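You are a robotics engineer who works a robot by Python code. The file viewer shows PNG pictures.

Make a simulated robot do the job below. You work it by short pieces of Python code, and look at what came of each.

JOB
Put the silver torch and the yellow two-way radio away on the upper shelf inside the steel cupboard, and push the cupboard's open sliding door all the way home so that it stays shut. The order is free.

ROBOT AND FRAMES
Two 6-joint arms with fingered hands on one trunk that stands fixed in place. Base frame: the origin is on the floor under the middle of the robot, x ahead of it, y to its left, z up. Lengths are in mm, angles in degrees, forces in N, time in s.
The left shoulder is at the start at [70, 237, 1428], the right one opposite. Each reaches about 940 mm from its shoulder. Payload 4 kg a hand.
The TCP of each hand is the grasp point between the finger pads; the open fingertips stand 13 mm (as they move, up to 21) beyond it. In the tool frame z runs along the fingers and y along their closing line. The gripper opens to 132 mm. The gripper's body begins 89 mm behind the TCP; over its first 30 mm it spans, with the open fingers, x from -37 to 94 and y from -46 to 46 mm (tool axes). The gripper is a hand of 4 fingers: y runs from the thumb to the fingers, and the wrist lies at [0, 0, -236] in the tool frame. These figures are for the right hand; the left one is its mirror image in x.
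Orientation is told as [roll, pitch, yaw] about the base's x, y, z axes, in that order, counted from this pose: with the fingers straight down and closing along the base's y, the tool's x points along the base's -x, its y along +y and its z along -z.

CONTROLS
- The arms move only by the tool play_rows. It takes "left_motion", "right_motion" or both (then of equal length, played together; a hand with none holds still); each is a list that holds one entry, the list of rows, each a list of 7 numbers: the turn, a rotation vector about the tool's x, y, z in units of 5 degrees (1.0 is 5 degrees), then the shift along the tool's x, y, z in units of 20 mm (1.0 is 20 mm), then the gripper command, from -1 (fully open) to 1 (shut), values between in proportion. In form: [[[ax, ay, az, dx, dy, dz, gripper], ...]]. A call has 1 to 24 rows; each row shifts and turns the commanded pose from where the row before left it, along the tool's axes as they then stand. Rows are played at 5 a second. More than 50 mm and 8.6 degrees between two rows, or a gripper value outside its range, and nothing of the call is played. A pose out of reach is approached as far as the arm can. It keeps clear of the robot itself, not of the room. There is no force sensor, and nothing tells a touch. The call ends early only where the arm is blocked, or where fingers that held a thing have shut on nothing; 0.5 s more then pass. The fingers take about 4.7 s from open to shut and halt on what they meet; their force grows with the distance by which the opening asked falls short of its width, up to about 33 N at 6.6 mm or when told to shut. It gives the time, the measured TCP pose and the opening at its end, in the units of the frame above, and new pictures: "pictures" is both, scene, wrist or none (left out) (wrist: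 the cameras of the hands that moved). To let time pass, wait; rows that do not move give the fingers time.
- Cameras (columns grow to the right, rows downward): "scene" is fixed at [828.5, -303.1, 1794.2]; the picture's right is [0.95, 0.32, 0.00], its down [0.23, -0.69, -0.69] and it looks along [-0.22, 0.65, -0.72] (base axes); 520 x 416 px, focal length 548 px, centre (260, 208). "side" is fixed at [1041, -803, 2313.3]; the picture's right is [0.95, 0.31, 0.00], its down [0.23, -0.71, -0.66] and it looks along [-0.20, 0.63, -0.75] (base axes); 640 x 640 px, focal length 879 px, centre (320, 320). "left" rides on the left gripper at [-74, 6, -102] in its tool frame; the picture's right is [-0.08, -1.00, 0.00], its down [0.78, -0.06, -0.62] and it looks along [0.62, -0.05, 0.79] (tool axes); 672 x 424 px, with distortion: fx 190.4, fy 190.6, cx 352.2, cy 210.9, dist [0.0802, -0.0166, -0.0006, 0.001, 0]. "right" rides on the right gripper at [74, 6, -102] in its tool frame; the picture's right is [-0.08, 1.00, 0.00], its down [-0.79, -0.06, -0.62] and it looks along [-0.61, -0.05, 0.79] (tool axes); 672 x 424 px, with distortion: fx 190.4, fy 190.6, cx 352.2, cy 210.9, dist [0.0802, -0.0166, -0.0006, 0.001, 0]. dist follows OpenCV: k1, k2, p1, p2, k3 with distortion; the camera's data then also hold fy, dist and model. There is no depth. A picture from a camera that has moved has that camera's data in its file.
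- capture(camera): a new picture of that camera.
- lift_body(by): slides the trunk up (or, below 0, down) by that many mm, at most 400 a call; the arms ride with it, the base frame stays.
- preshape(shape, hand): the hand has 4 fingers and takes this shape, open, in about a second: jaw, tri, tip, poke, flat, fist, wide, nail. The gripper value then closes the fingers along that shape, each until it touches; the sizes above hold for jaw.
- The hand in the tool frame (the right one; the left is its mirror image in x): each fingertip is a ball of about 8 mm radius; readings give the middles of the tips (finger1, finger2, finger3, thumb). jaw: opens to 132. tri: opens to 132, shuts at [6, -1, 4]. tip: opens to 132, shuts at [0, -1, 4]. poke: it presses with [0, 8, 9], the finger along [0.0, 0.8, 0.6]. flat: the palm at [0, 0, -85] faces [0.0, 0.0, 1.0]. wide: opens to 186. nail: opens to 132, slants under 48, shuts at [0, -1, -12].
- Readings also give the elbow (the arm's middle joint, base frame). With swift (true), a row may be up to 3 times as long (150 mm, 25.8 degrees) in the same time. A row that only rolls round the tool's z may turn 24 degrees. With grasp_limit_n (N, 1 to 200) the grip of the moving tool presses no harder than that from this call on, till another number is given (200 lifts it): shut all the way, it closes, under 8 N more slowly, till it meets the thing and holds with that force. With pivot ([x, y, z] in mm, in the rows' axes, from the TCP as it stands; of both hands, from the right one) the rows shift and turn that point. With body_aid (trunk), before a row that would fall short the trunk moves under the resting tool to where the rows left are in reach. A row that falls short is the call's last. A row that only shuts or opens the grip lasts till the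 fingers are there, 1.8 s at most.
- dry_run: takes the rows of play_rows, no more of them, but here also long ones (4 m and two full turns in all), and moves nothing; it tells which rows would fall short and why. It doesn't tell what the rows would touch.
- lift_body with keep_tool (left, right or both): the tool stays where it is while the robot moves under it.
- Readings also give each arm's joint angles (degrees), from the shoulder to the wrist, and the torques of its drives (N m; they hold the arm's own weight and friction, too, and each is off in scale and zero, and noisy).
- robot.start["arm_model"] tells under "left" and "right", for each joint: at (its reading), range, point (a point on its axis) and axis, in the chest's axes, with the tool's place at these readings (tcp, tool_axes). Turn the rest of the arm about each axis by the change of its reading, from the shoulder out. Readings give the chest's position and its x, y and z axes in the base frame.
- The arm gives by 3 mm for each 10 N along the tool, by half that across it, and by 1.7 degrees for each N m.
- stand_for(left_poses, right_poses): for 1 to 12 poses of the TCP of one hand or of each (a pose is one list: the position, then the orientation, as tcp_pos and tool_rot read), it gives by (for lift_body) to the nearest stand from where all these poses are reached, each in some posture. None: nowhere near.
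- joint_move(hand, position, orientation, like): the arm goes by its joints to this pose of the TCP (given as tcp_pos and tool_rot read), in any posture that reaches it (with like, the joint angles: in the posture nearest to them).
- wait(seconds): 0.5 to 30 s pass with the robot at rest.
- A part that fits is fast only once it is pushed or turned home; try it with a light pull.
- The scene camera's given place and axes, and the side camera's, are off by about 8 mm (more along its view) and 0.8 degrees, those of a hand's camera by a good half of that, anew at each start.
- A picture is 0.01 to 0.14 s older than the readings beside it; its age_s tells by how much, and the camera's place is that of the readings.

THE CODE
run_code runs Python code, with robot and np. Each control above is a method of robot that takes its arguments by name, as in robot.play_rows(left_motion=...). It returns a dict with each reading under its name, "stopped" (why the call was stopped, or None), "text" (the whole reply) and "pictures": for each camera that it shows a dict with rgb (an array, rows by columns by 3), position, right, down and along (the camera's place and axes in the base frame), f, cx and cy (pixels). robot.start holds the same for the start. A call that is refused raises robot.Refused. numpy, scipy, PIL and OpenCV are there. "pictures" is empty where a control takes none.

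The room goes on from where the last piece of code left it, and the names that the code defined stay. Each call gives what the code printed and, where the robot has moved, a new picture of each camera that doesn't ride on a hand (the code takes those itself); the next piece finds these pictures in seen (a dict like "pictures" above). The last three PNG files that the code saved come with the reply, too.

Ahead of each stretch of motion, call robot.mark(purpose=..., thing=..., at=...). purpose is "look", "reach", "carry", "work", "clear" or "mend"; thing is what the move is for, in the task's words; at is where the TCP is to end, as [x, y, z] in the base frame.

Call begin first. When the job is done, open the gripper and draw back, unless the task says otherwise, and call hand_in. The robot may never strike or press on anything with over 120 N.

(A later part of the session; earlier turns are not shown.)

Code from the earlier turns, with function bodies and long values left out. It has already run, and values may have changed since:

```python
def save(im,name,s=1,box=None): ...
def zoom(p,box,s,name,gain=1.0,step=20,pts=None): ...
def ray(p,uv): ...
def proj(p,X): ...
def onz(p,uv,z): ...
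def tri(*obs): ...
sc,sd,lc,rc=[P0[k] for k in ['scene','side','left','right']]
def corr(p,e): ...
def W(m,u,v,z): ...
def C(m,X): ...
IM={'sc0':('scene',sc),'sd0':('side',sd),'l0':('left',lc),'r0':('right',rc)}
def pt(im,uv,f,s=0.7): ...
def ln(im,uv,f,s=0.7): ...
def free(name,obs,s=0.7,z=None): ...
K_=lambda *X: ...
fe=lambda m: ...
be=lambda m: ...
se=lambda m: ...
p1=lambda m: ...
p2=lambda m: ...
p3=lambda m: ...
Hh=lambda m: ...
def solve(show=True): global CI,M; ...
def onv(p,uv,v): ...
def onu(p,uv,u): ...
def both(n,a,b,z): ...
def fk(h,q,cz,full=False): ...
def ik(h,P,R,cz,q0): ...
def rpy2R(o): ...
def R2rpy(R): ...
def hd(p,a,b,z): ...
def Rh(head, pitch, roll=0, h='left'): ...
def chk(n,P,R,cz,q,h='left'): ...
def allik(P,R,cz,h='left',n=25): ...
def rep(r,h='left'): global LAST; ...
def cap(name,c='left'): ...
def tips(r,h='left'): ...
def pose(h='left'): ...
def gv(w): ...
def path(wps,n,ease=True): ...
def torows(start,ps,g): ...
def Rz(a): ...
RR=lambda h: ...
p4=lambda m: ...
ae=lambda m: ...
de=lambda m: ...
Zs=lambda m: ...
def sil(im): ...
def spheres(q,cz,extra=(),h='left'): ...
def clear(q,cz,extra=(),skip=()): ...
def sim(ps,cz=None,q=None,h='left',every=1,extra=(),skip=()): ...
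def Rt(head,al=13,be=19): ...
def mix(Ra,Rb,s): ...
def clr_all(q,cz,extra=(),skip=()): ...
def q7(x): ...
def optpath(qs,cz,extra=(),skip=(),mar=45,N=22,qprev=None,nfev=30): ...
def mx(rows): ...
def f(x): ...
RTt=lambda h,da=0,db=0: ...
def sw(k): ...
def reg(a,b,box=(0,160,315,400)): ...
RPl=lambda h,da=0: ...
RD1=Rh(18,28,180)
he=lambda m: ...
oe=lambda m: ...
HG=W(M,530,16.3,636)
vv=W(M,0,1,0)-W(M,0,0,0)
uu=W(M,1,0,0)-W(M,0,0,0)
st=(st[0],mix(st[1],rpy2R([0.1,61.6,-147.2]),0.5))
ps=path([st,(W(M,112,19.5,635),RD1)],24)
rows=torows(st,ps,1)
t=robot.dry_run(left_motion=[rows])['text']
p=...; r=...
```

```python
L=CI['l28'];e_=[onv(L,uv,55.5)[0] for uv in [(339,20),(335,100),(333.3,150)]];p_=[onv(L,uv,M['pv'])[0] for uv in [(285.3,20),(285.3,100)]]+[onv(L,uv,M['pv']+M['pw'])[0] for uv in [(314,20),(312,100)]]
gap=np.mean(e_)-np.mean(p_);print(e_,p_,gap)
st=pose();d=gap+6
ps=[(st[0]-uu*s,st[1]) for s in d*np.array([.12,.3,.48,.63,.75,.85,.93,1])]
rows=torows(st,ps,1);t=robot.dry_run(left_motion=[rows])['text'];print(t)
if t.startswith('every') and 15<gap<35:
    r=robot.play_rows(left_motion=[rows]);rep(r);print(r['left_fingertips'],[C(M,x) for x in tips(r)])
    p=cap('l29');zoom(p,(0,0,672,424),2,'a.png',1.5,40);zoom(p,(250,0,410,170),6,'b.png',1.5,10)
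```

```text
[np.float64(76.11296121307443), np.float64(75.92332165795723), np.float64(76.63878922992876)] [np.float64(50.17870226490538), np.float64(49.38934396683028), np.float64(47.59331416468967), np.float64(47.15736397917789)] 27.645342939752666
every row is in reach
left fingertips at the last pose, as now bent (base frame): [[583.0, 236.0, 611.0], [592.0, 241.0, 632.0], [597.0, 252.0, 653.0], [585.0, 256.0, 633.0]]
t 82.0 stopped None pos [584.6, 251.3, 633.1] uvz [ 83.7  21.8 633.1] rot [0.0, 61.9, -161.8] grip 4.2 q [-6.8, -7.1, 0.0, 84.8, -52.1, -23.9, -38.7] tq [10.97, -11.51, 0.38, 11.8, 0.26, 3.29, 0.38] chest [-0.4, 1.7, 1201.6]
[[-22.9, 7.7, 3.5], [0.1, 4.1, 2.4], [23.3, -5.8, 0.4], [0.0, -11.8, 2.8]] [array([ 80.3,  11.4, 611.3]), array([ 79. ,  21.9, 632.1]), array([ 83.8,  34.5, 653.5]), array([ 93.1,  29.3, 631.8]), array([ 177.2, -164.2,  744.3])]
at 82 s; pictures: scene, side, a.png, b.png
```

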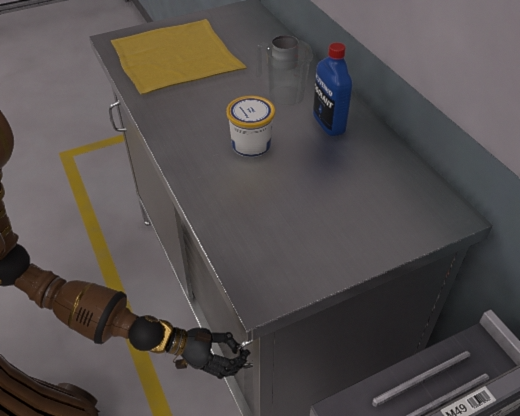

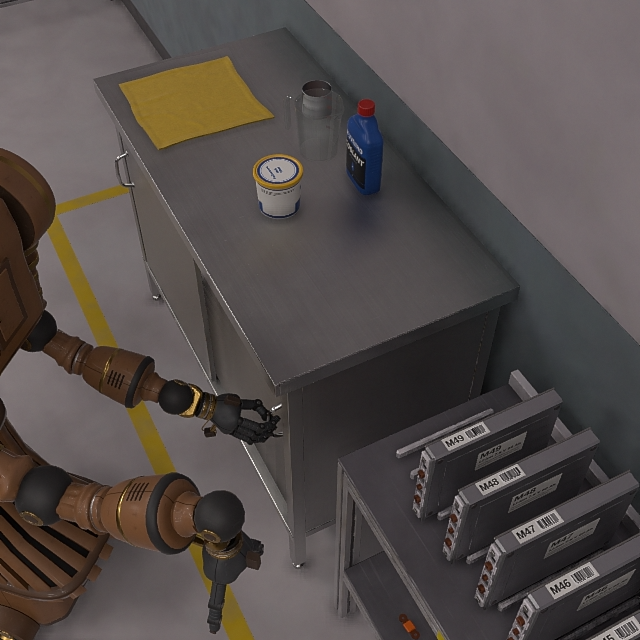

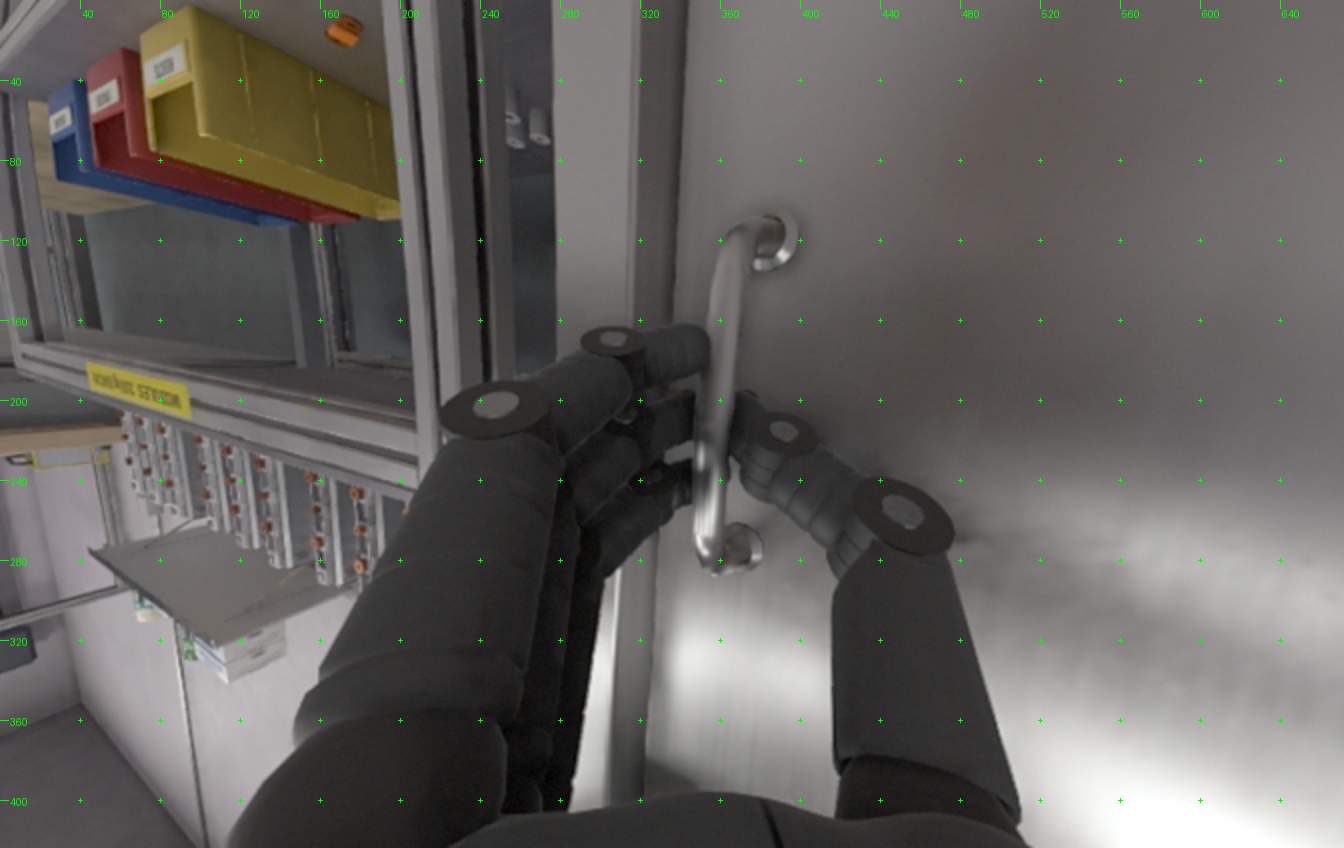

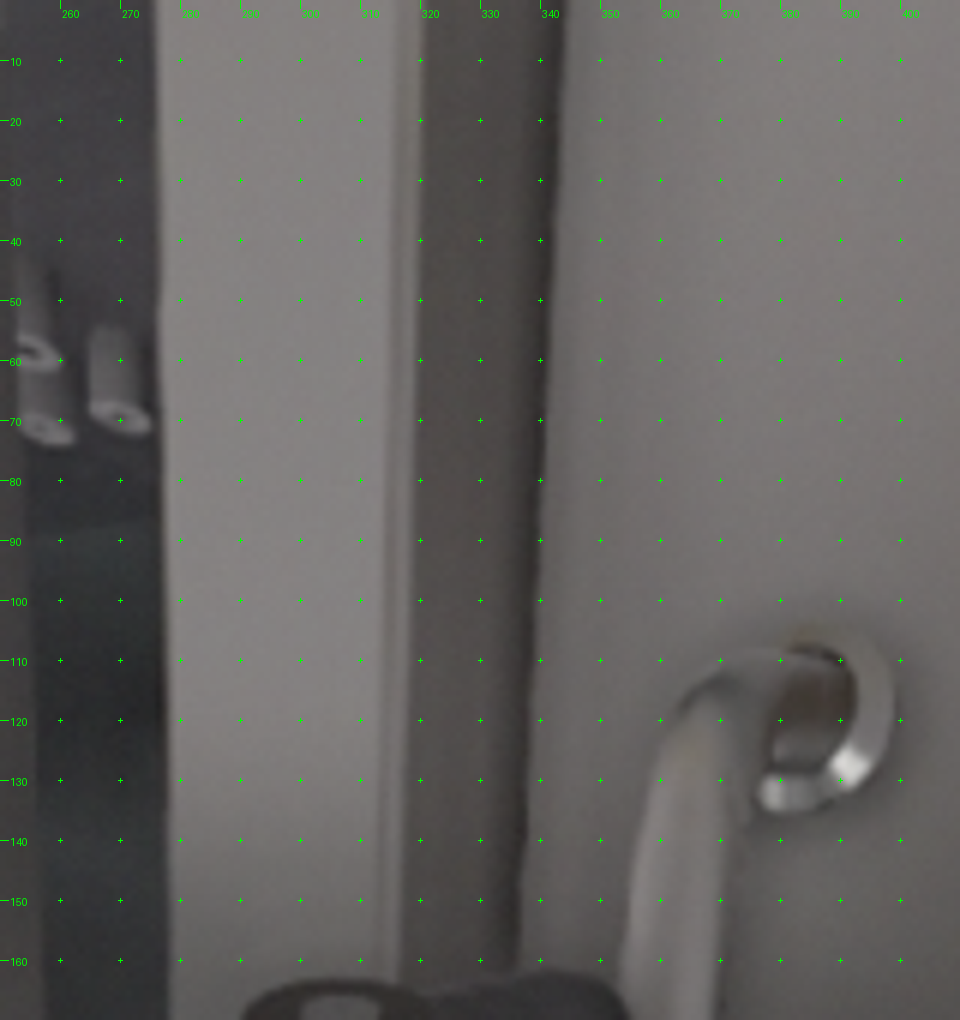

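```python
def prof(k,y,x0,x1):
    g=IM[k][1]['rgb'][y-4:y+5,x0:x1].astype(float).mean((0,2));d=np.diff(g)
    o=[]
    for i in range(1,len(d)-1):
        if abs(d[i])>3 and abs(d[i])>=abs(d[i-1]) and abs(d[i])>=abs(d[i+1]):
            o.append((round(x0+i+1+0.5*(d[i-1]-d[i+1])/(d[i-1]-2*d[i]+d[i+1]),1),round(d[i])))
    return o
for k,x0,x1 in (('l28',240,345),('l29',270,350)):
    for y in (20,60,135):
        print(k,y,[(float(x),s,round(onv(CI[k],(x,y),M['pv'])[0],1).item(),round(onv(CI[k],(x,y),55.5)[0],1).item()) for x,s in prof(k,y,x0,x1)])
print('mount',onv(CI['l28'],(380.5,119.5),54.5),onv(CI['l29'],(385,119.5),54.5),onv(CI['l26'],(366,121),54.5))
print('door edge l26',onv(CI['l26'],(317.7,90),55.5))
print('mount tri',C(M,tri((CI['l26'],(366,121)),(CI['l25'],(367,127)))[0]),C(M,tri((CI['l26'],(353,267)),(CI['l25'],(359,231)))[0]))
cap('sd29','side');cap('sc29','scene');zoom(IM['sd29'][1],(160,240,340,590),4,'a.png',1.6)
cap('r29','right');zoom(IM['r29'][1],(420,0,672,120),5,'b.png',1.6)
```

```text
l28 20 [(246.6, 25, 14.6, -16.1), (281.0, -10, 46.5, 22.5), (285.1, -19, 50.0, 26.7), (314.1, -3, 73.1, 54.6), (339.8, 30, 91.4, 76.8)]
l28 60 [(244.0, 12, 9.8, -22.0), (248.0, 15, 14.0, -16.9), (281.2, -13, 46.1, 22.0), (285.4, -17, 49.9, 26.5), (337.6, 20, 91.2, 76.5)]
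l28 135 [(242.2, -4, 3.3, -29.8), (251.8, 28, 14.3, -16.5), (282.0, -11, 46.0, 21.8), (284.0, 6, 47.9, 24.1), (286.1, -24, 49.9, 26.6), (311.2, -8, 72.7, 54.1), (333.9, 24, 91.2, 76.5)]
l29 20 [(276.4, 28, 13.4, -11.5), (315.6, -10, 45.3, 27.1), (320.1, -19, 48.7, 31.1), (337.4, -3, 60.9, 46.0), (340.6, -3, 63.1, 48.6), (343.5, 18, 65.1, 51.0)]
l29 60 [(272.8, -7, 9.3, -16.5), (276.7, 32, 12.9, -12.1), (314.8, -12, 45.3, 27.1), (317.1, 5, 47.1, 29.3), (319.2, -21, 48.7, 31.2), (336.7, -3, 61.7, 46.9), (338.8, -4, 63.2, 48.7), (341.7, 18, 65.2, 51.2), (345.8, 4, 68.1, 54.6)]
l29 135 [(278.2, 26, 13.0, -12.0), (312.8, -11, 45.0, 26.7), (317.0, -16, 48.5, 31.0), (332.7, -4, 61.2, 46.4), (338.0, 23, 65.3, 51.3)]
mount [115.   54.5 570.7] [ 89.5  54.5 570.4] [528.9  54.5 569.5]
door edge l26 [488.9  55.5 548.4]
mount tri [530.7  42.1 573. ] [530.9  41.5 684.3]
at 82 s; pictures: a.png, b.png
```

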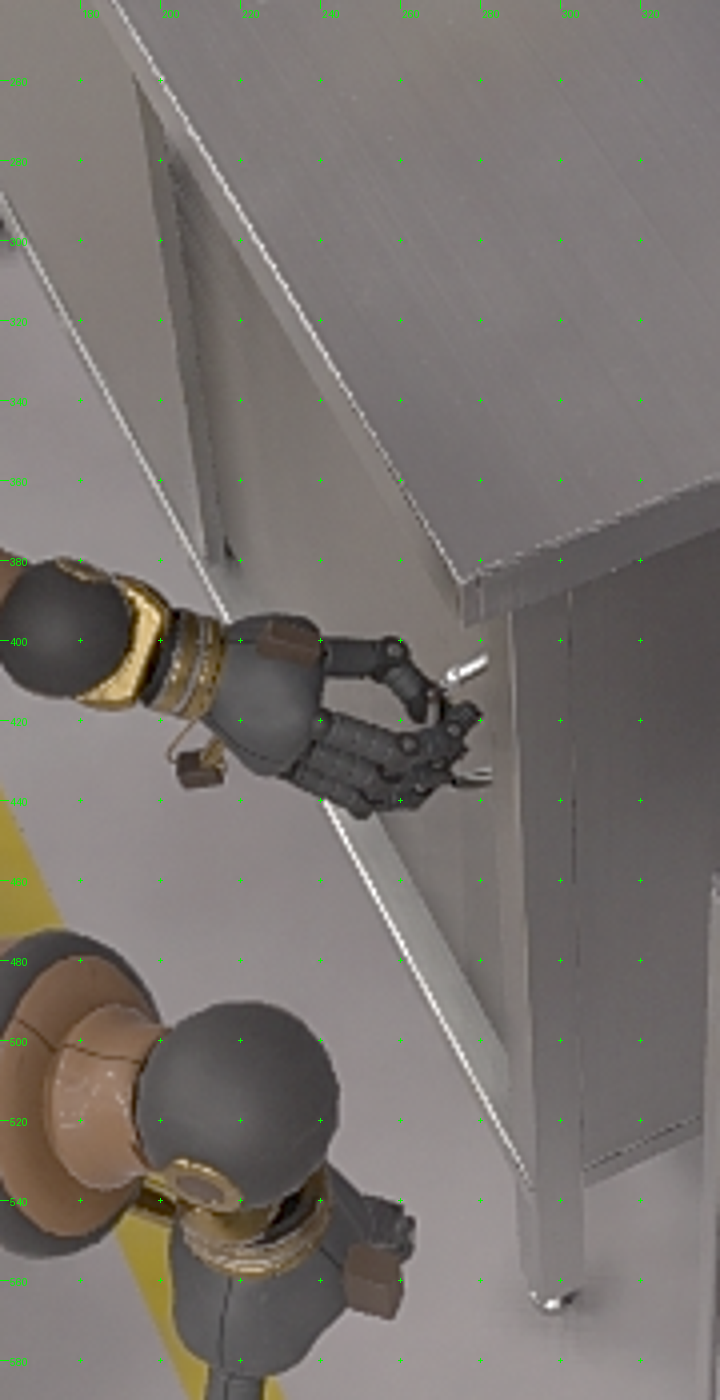

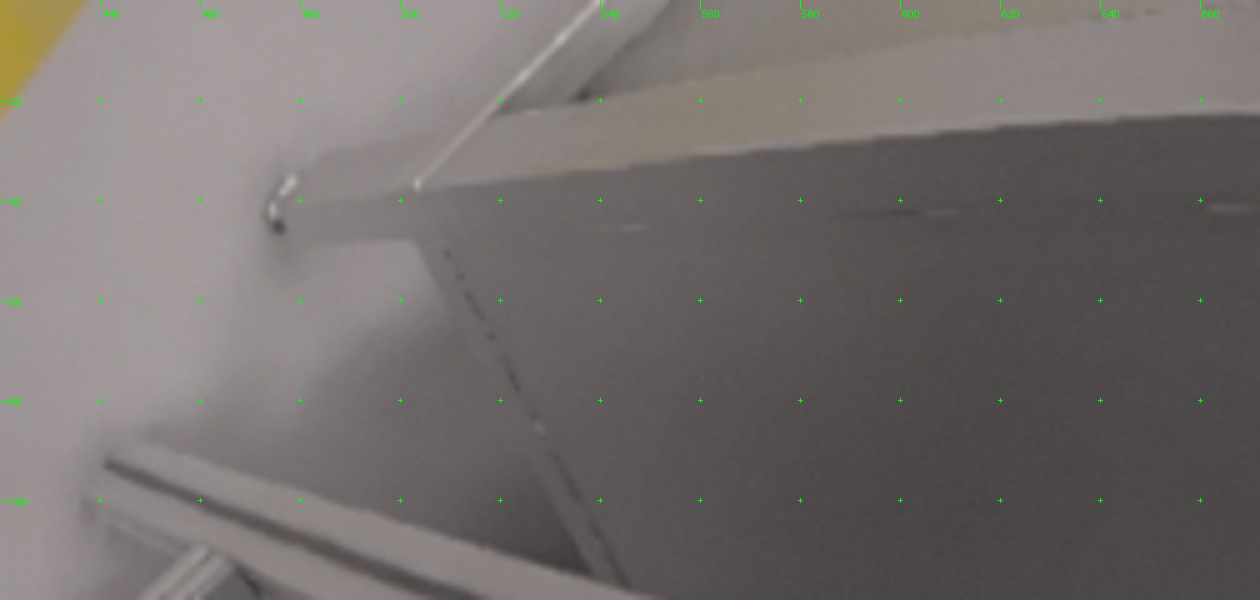

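```python
st=pose();rows=torows(st,[(st[0]-uu*s-vv*s*0.2,st[1]) for s in (2,4,6)],1)
r=robot.play_rows(left_motion=[rows],grasp_limit_n=33);rep(r);print(r['left_fingertips'])
p=cap('l30');zoom(p,(250,0,480,300),3,'b.png',1.5,20)
for y in (20,60,135):
    print(y,[(float(x),s,round(onv(CI['l30'],(x,y),M['pv'])[0],1).item(),round(onv(CI['l30'],(x,y),55.5)[0],1).item()) for x,s in prof('l30',y,270,356)])
```

```text
t 82.9 stopped None pos [587.1, 248.2, 633.0] uvz [ 79.7  21.4 633. ] rot [-0.2, 61.7, -161.9] grip 3.2 q [-6.3, -7.4, 0.0, 84.2, -52.3, -24.0, -38.8] tq [13.42, -15.6, 0.3, 11.14, 0.93, 4.93, 0.3] chest [0.1, 2.5, 1202.8]
[[-22.8, 3.3, 3.1], [0.3, 0.8, 2.3], [21.6, -9.4, -1.8], [-0.2, -13.4, 3.1]]
20 [(280.2, 28, 14.1, -10.2), (320.0, -12, 45.9, 28.3), (324.8, -17, 49.4, 32.5), (347.9, 26, 65.2, 51.8), (352.0, 3, 67.9, 55.0)]
60 [(273.7, -5, 7.5, -18.1), (280.8, 41, 14.1, -10.2), (318.9, -13, 45.8, 28.2), (321.0, 4, 47.4, 30.2), (323.4, -15, 49.2, 32.4), (345.7, 17, 65.3, 51.8)]
135 [(281.2, 28, 13.4, -11.0), (316.7, -8, 45.6, 28.0), (321.2, -15, 49.3, 32.5), (336.9, -3, 61.8, 47.5), (341.7, 14, 65.4, 51.9)]
at 83 s; pictures: scene, side, b.png
```

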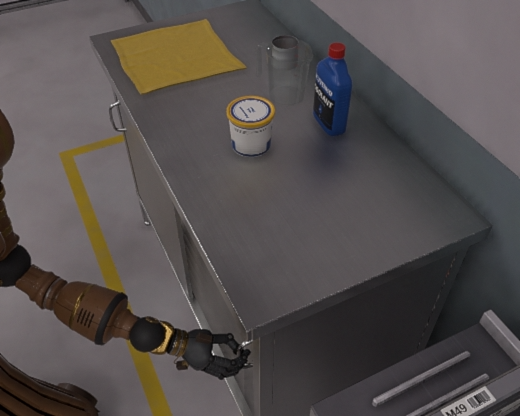

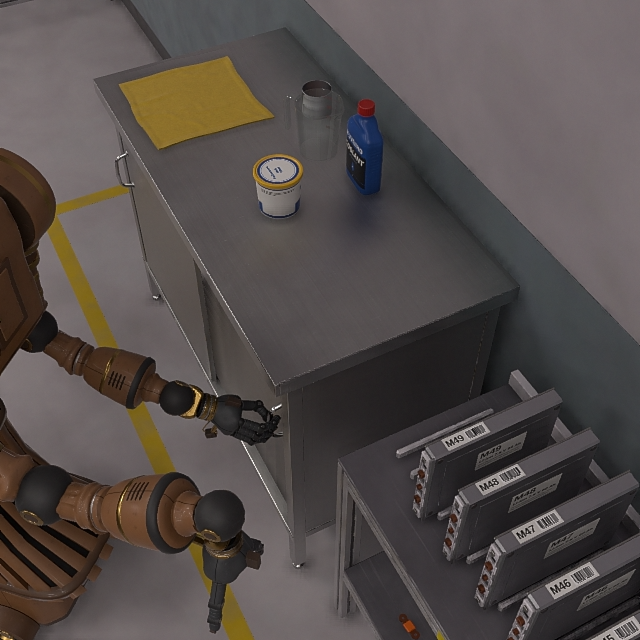

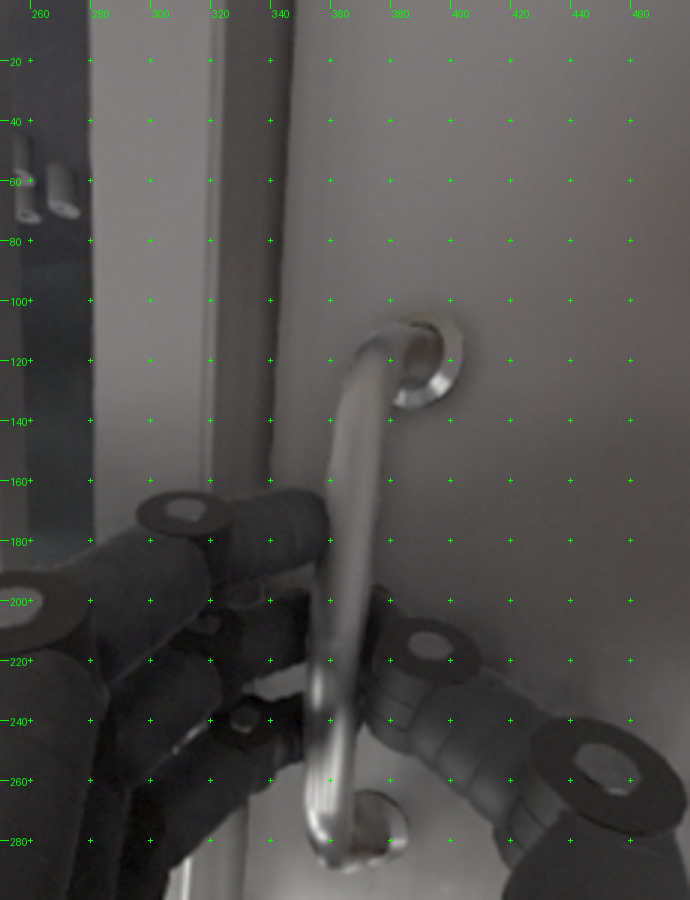

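```python
END=W(M,165,-125,645)
robot.mark(purpose='clear',thing="cupboard's sliding door",at=END.tolist())
st=pose();rows=torows(st,[(st[0]+uu*s,st[1]) for s in (4,7,9,11,12,13,14)],gv(33))
r=robot.play_rows(left_motion=[rows]);rep(r);print(r['left_fingertips'])
p=cap('l31');zoom(p,(220,0,480,320),3,'b.png',1.5,20)
for y in (20,60,135):
    print(y,[(float(x),s,round(onv(CI['l31'],(x,y),M['pv'])[0],1).item(),round(onv(CI['l31'],(x,y),55.5)[0],1).item()) for x,s in prof('l31',y,265,350)])
```

```text
t 84.6 stopped None pos [580.3, 251.0, 633.3] uvz [ 86.5  18.5 633.3] rot [-0.2, 62.1, -161.9] grip 33.1 q [-7.6, -7.1, 0.0, 85.5, -52.5, -23.7, -38.3] tq [8.43, -3.33, 0.31, 11.34, -0.44, 0.29, 0.52] chest [0.8, -0.5, 1201.6]
[[-23.0, 24.4, 5.0], [0.0, 23.6, 4.7], [23.5, 24.2, 4.6], [0.4, -27.2, 2.8]]
20 [(275.0, 34, 11.8, -13.2), (313.2, -10, 43.8, 25.3), (317.9, -15, 47.4, 29.6), (341.1, 20, 64.2, 49.8)]
60 [(267.1, -5, 3.3, -23.5), (272.7, -6, 8.7, -17.0), (275.9, 34, 11.8, -13.3), (312.8, -10, 44.0, 25.5), (317.1, -17, 47.4, 29.7), (334.3, -3, 60.6, 45.5), (339.1, 19, 64.1, 49.7)]
135 [(277.6, 24, 11.9, -13.2), (311.0, -8, 43.6, 25.1), (313.0, 6, 45.4, 27.2), (315.4, -15, 47.5, 29.7), (332.0, -3, 61.3, 46.3), (335.9, 19, 64.4, 50.1)]
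at 85 s; pictures: scene, side, b.png
```

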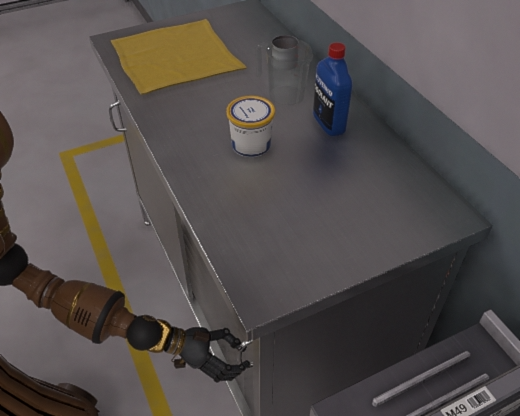

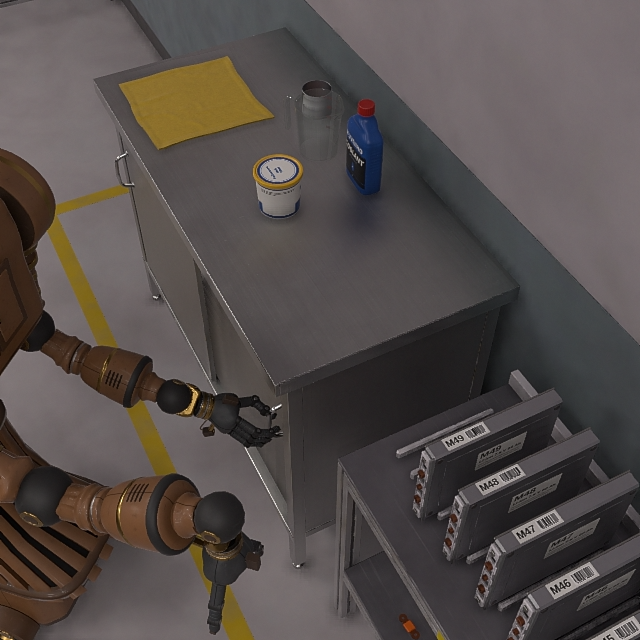

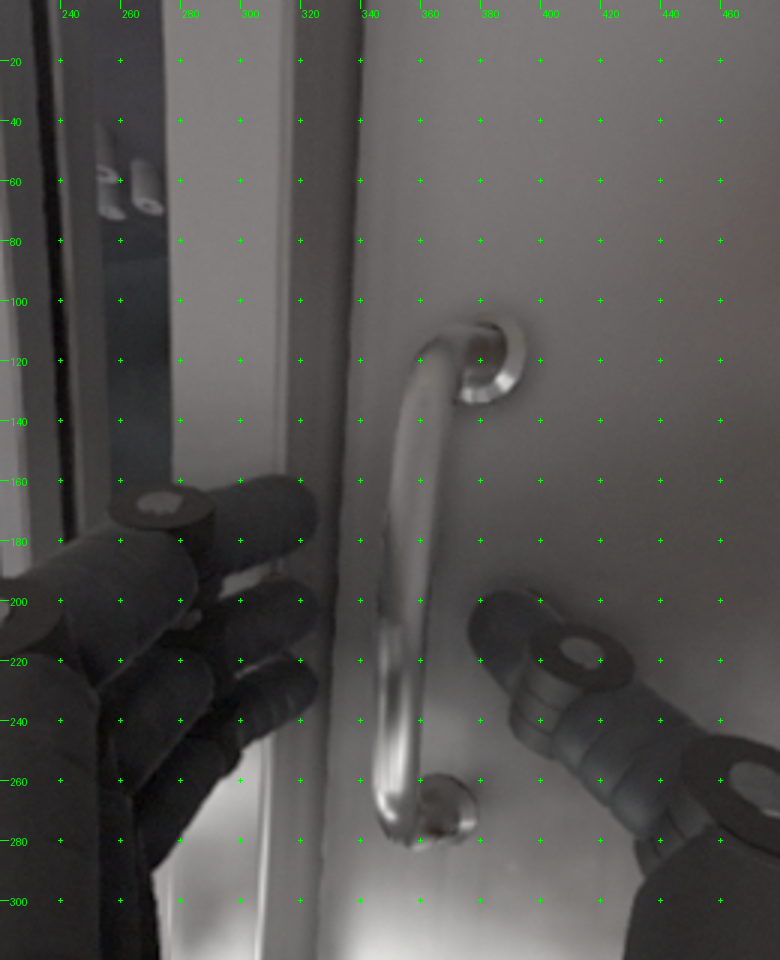

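```python
st=pose();hv=np.array([np.cos(np.radians(18)),np.sin(np.radians(18)),0])
END=np.array([385,235,655.])
ps=path([st,(st[0]-25*hv,st[1]),(st[0]-50*hv,Rz(-2)@st[1]),(END,Rh(3,28,180))],16);sim(ps,every=2)
rows=torows(st,ps,[gv(33)]*3+[-1]*13)+[[0,0,0,0,0,0,-1]]
t=robot.dry_run(left_motion=[rows])['text'];print(t)
if t.startswith('every'):
    robot.mark(purpose='clear',thing="cupboard's sliding door",at=END.tolist())
    r=robot.play_rows(left_motion=[rows]);rep(r)
    p=cap('l32');zoom(p,(0,0,672,424),2,'a.png',1.5,40,pts=proj(CI['l32'],[W(M,50.5,55.5,z) for z in (500,560,620)]+[W(M,48,30.5,z) for z in (500,560,620)]+[W(M,89,54.5,570)]))
    cap('sd32','side');A=IM['sd32'][1]['rgb'].astype(float);B=sd['rgb'].astype(float)
    save(np.clip(np.abs(A-B)*3,0,255),'b.png',1.5)
```

```text
0 tcp [ 88.  16. 633.] q [ -8.  -7.  86. -53. -24. -38.] e0 wr [ 181. -171.  744.] [379. 184.] elb [ 51. 191. 846.] [(6, 'post', 'hand10'), (48, 'side', 'hand10')]
2 tcp [ 99.  -7. 633.] q [-12.  -9.  89. -54. -23. -38.] e0 wr [ 194. -193.  744.] [355. 177.] elb [ 28. 183. 849.] [(32, 'post', 'hand10'), (73, 'side', 'hand10')]
4 tcp [114. -31. 633.] q [-16.  -9.  93. -51. -20. -43.] e0 wr [ 216. -214.  744.] [324. 179.] elb [ -1. 181. 854.] [(62, 'post', 'hand10'), (103, 'side', 'hand10')]
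6 tcp [134. -52. 635.] q [-21.  -8.  97. -45. -18. -48.] e0 wr [ 244. -229.  745.] [294. 188.] elb [-30. 187. 860.] [(90, 'post', 'hand10'), (132, 'side', 'hand10')]
8 tcp [154. -72. 638.] q [-26.  -7. 101. -39. -15. -54.] e0 wr [ 272. -244.  749.] [263. 197.] elb [-58. 193. 868.] [(120, 'post', 'hand10'), (155, 'shelf', 'hand15')]
10 tcp [174. -92. 642.] q [-31.  -6. 104. -31. -13. -62.] e0 wr [ 300. -259.  753.] [233. 206.] elb [-86. 201. 879.] [(149, 'post', 'hand10'), (174, 'shelf', 'hand15')]
12 tcp [ 195. -113.  648.] q [-36.  -4. 108. -22. -11. -70.] e0 wr [ 328. -273.  759.] [203. 216.] elb [-113.  210.  893.] [(179, 'post', 'hand10'), (194, 'shelf', 'hand15')]
14 tcp [ 211. -129.  654.] q [-39.  -3. 110. -14.  -9. -77.] e0 wr [ 350. -285.  765.] [180. 223.] elb [-133.  219.  905.] [(203, 'post', 'hand10'), (203, 'top', 'hand26')]
15 tcp [ 213. -131.  655.] q [-40.  -3. 111. -13.  -9. -78.] e0 wr [ 352. -286.  766.] [177. 224.] elb [-136.  220.  907.] [(204, 'top', 'hand17'), (206, 'post', 'hand10')]
every row is in reach
left fingertips at the last pose, as now bent (base frame): [[380.0, 211.0, 633.0], [390.0, 211.0, 653.0], [401.0, 212.0, 673.0], [386.0, 261.0, 654.0]]
t 88.2 stopped None pos [384.7, 234.4, 654.9] uvz [ 212.8 -131.8  654.9] rot [-0.1, 61.8, -177.2] grip 132.1 q [-40.0, -2.8, 0.0, 111.1, -12.8, -9.4, -78.7] tq [-1.83, -1.27, 0.43, 11.35, -0.07, 0.53, 0.46] chest [0.7, -0.6, 1201.6]
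at 88 s; pictures: scene, side, a.png, b.png
```

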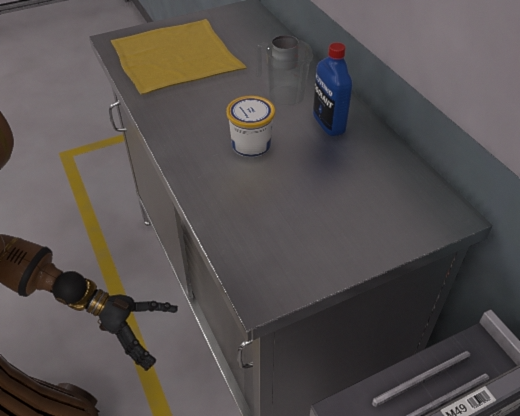

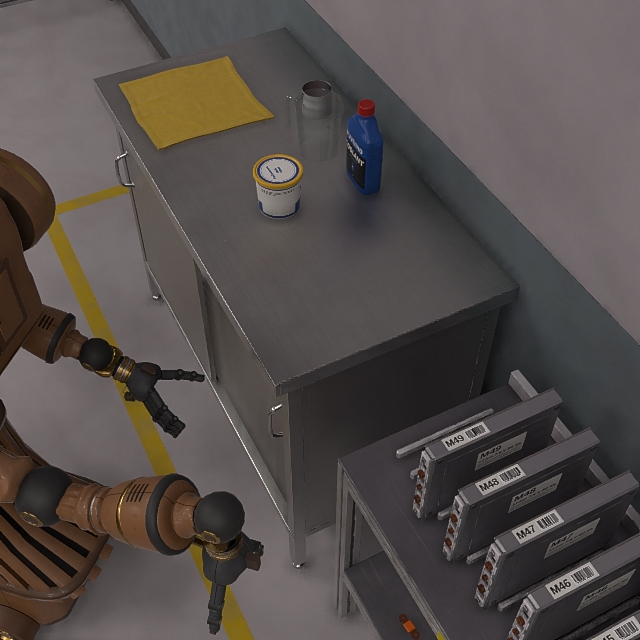

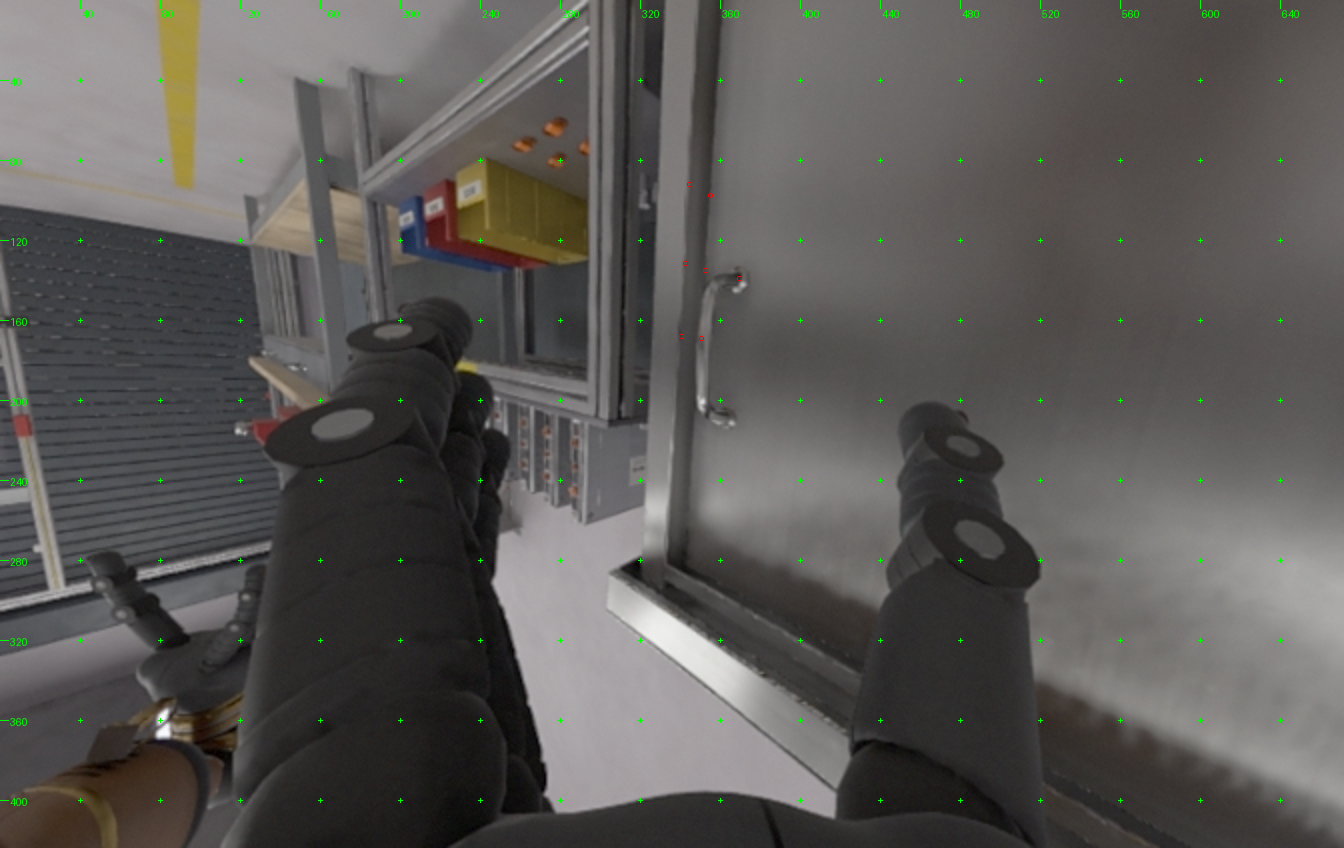

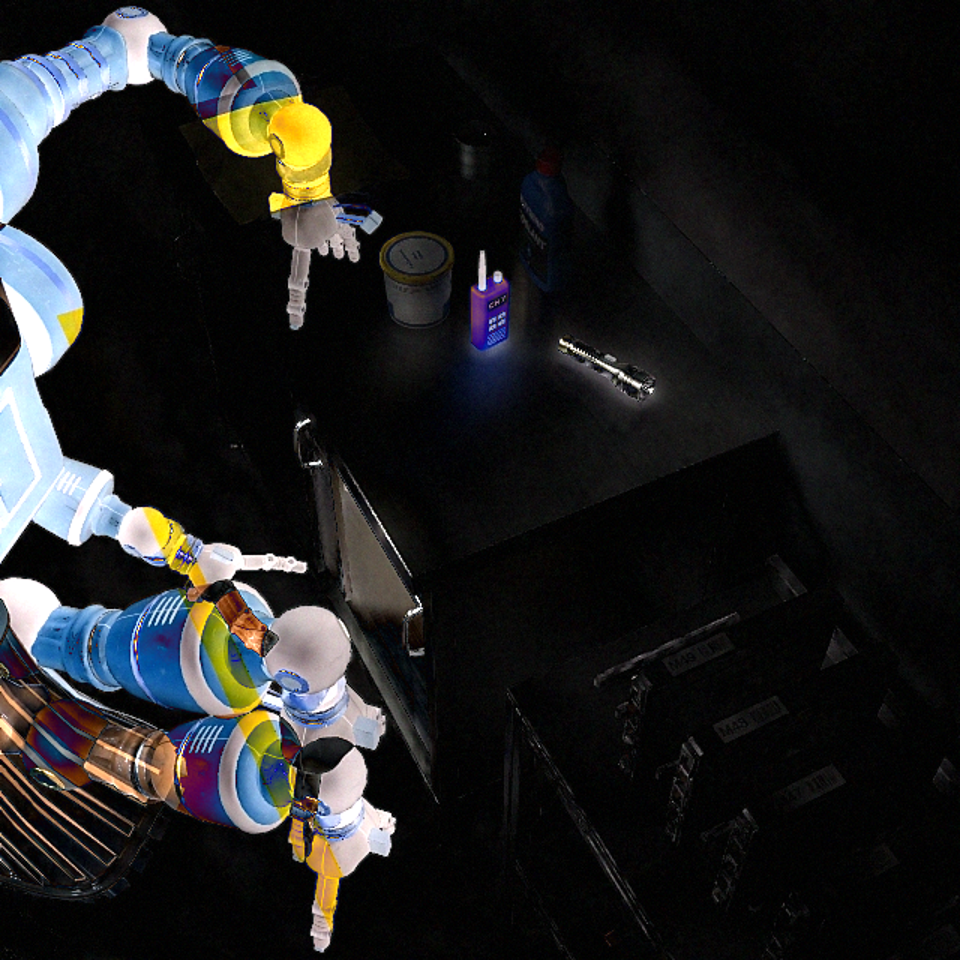

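Request:
hand_in()

```text
Handed in.
```

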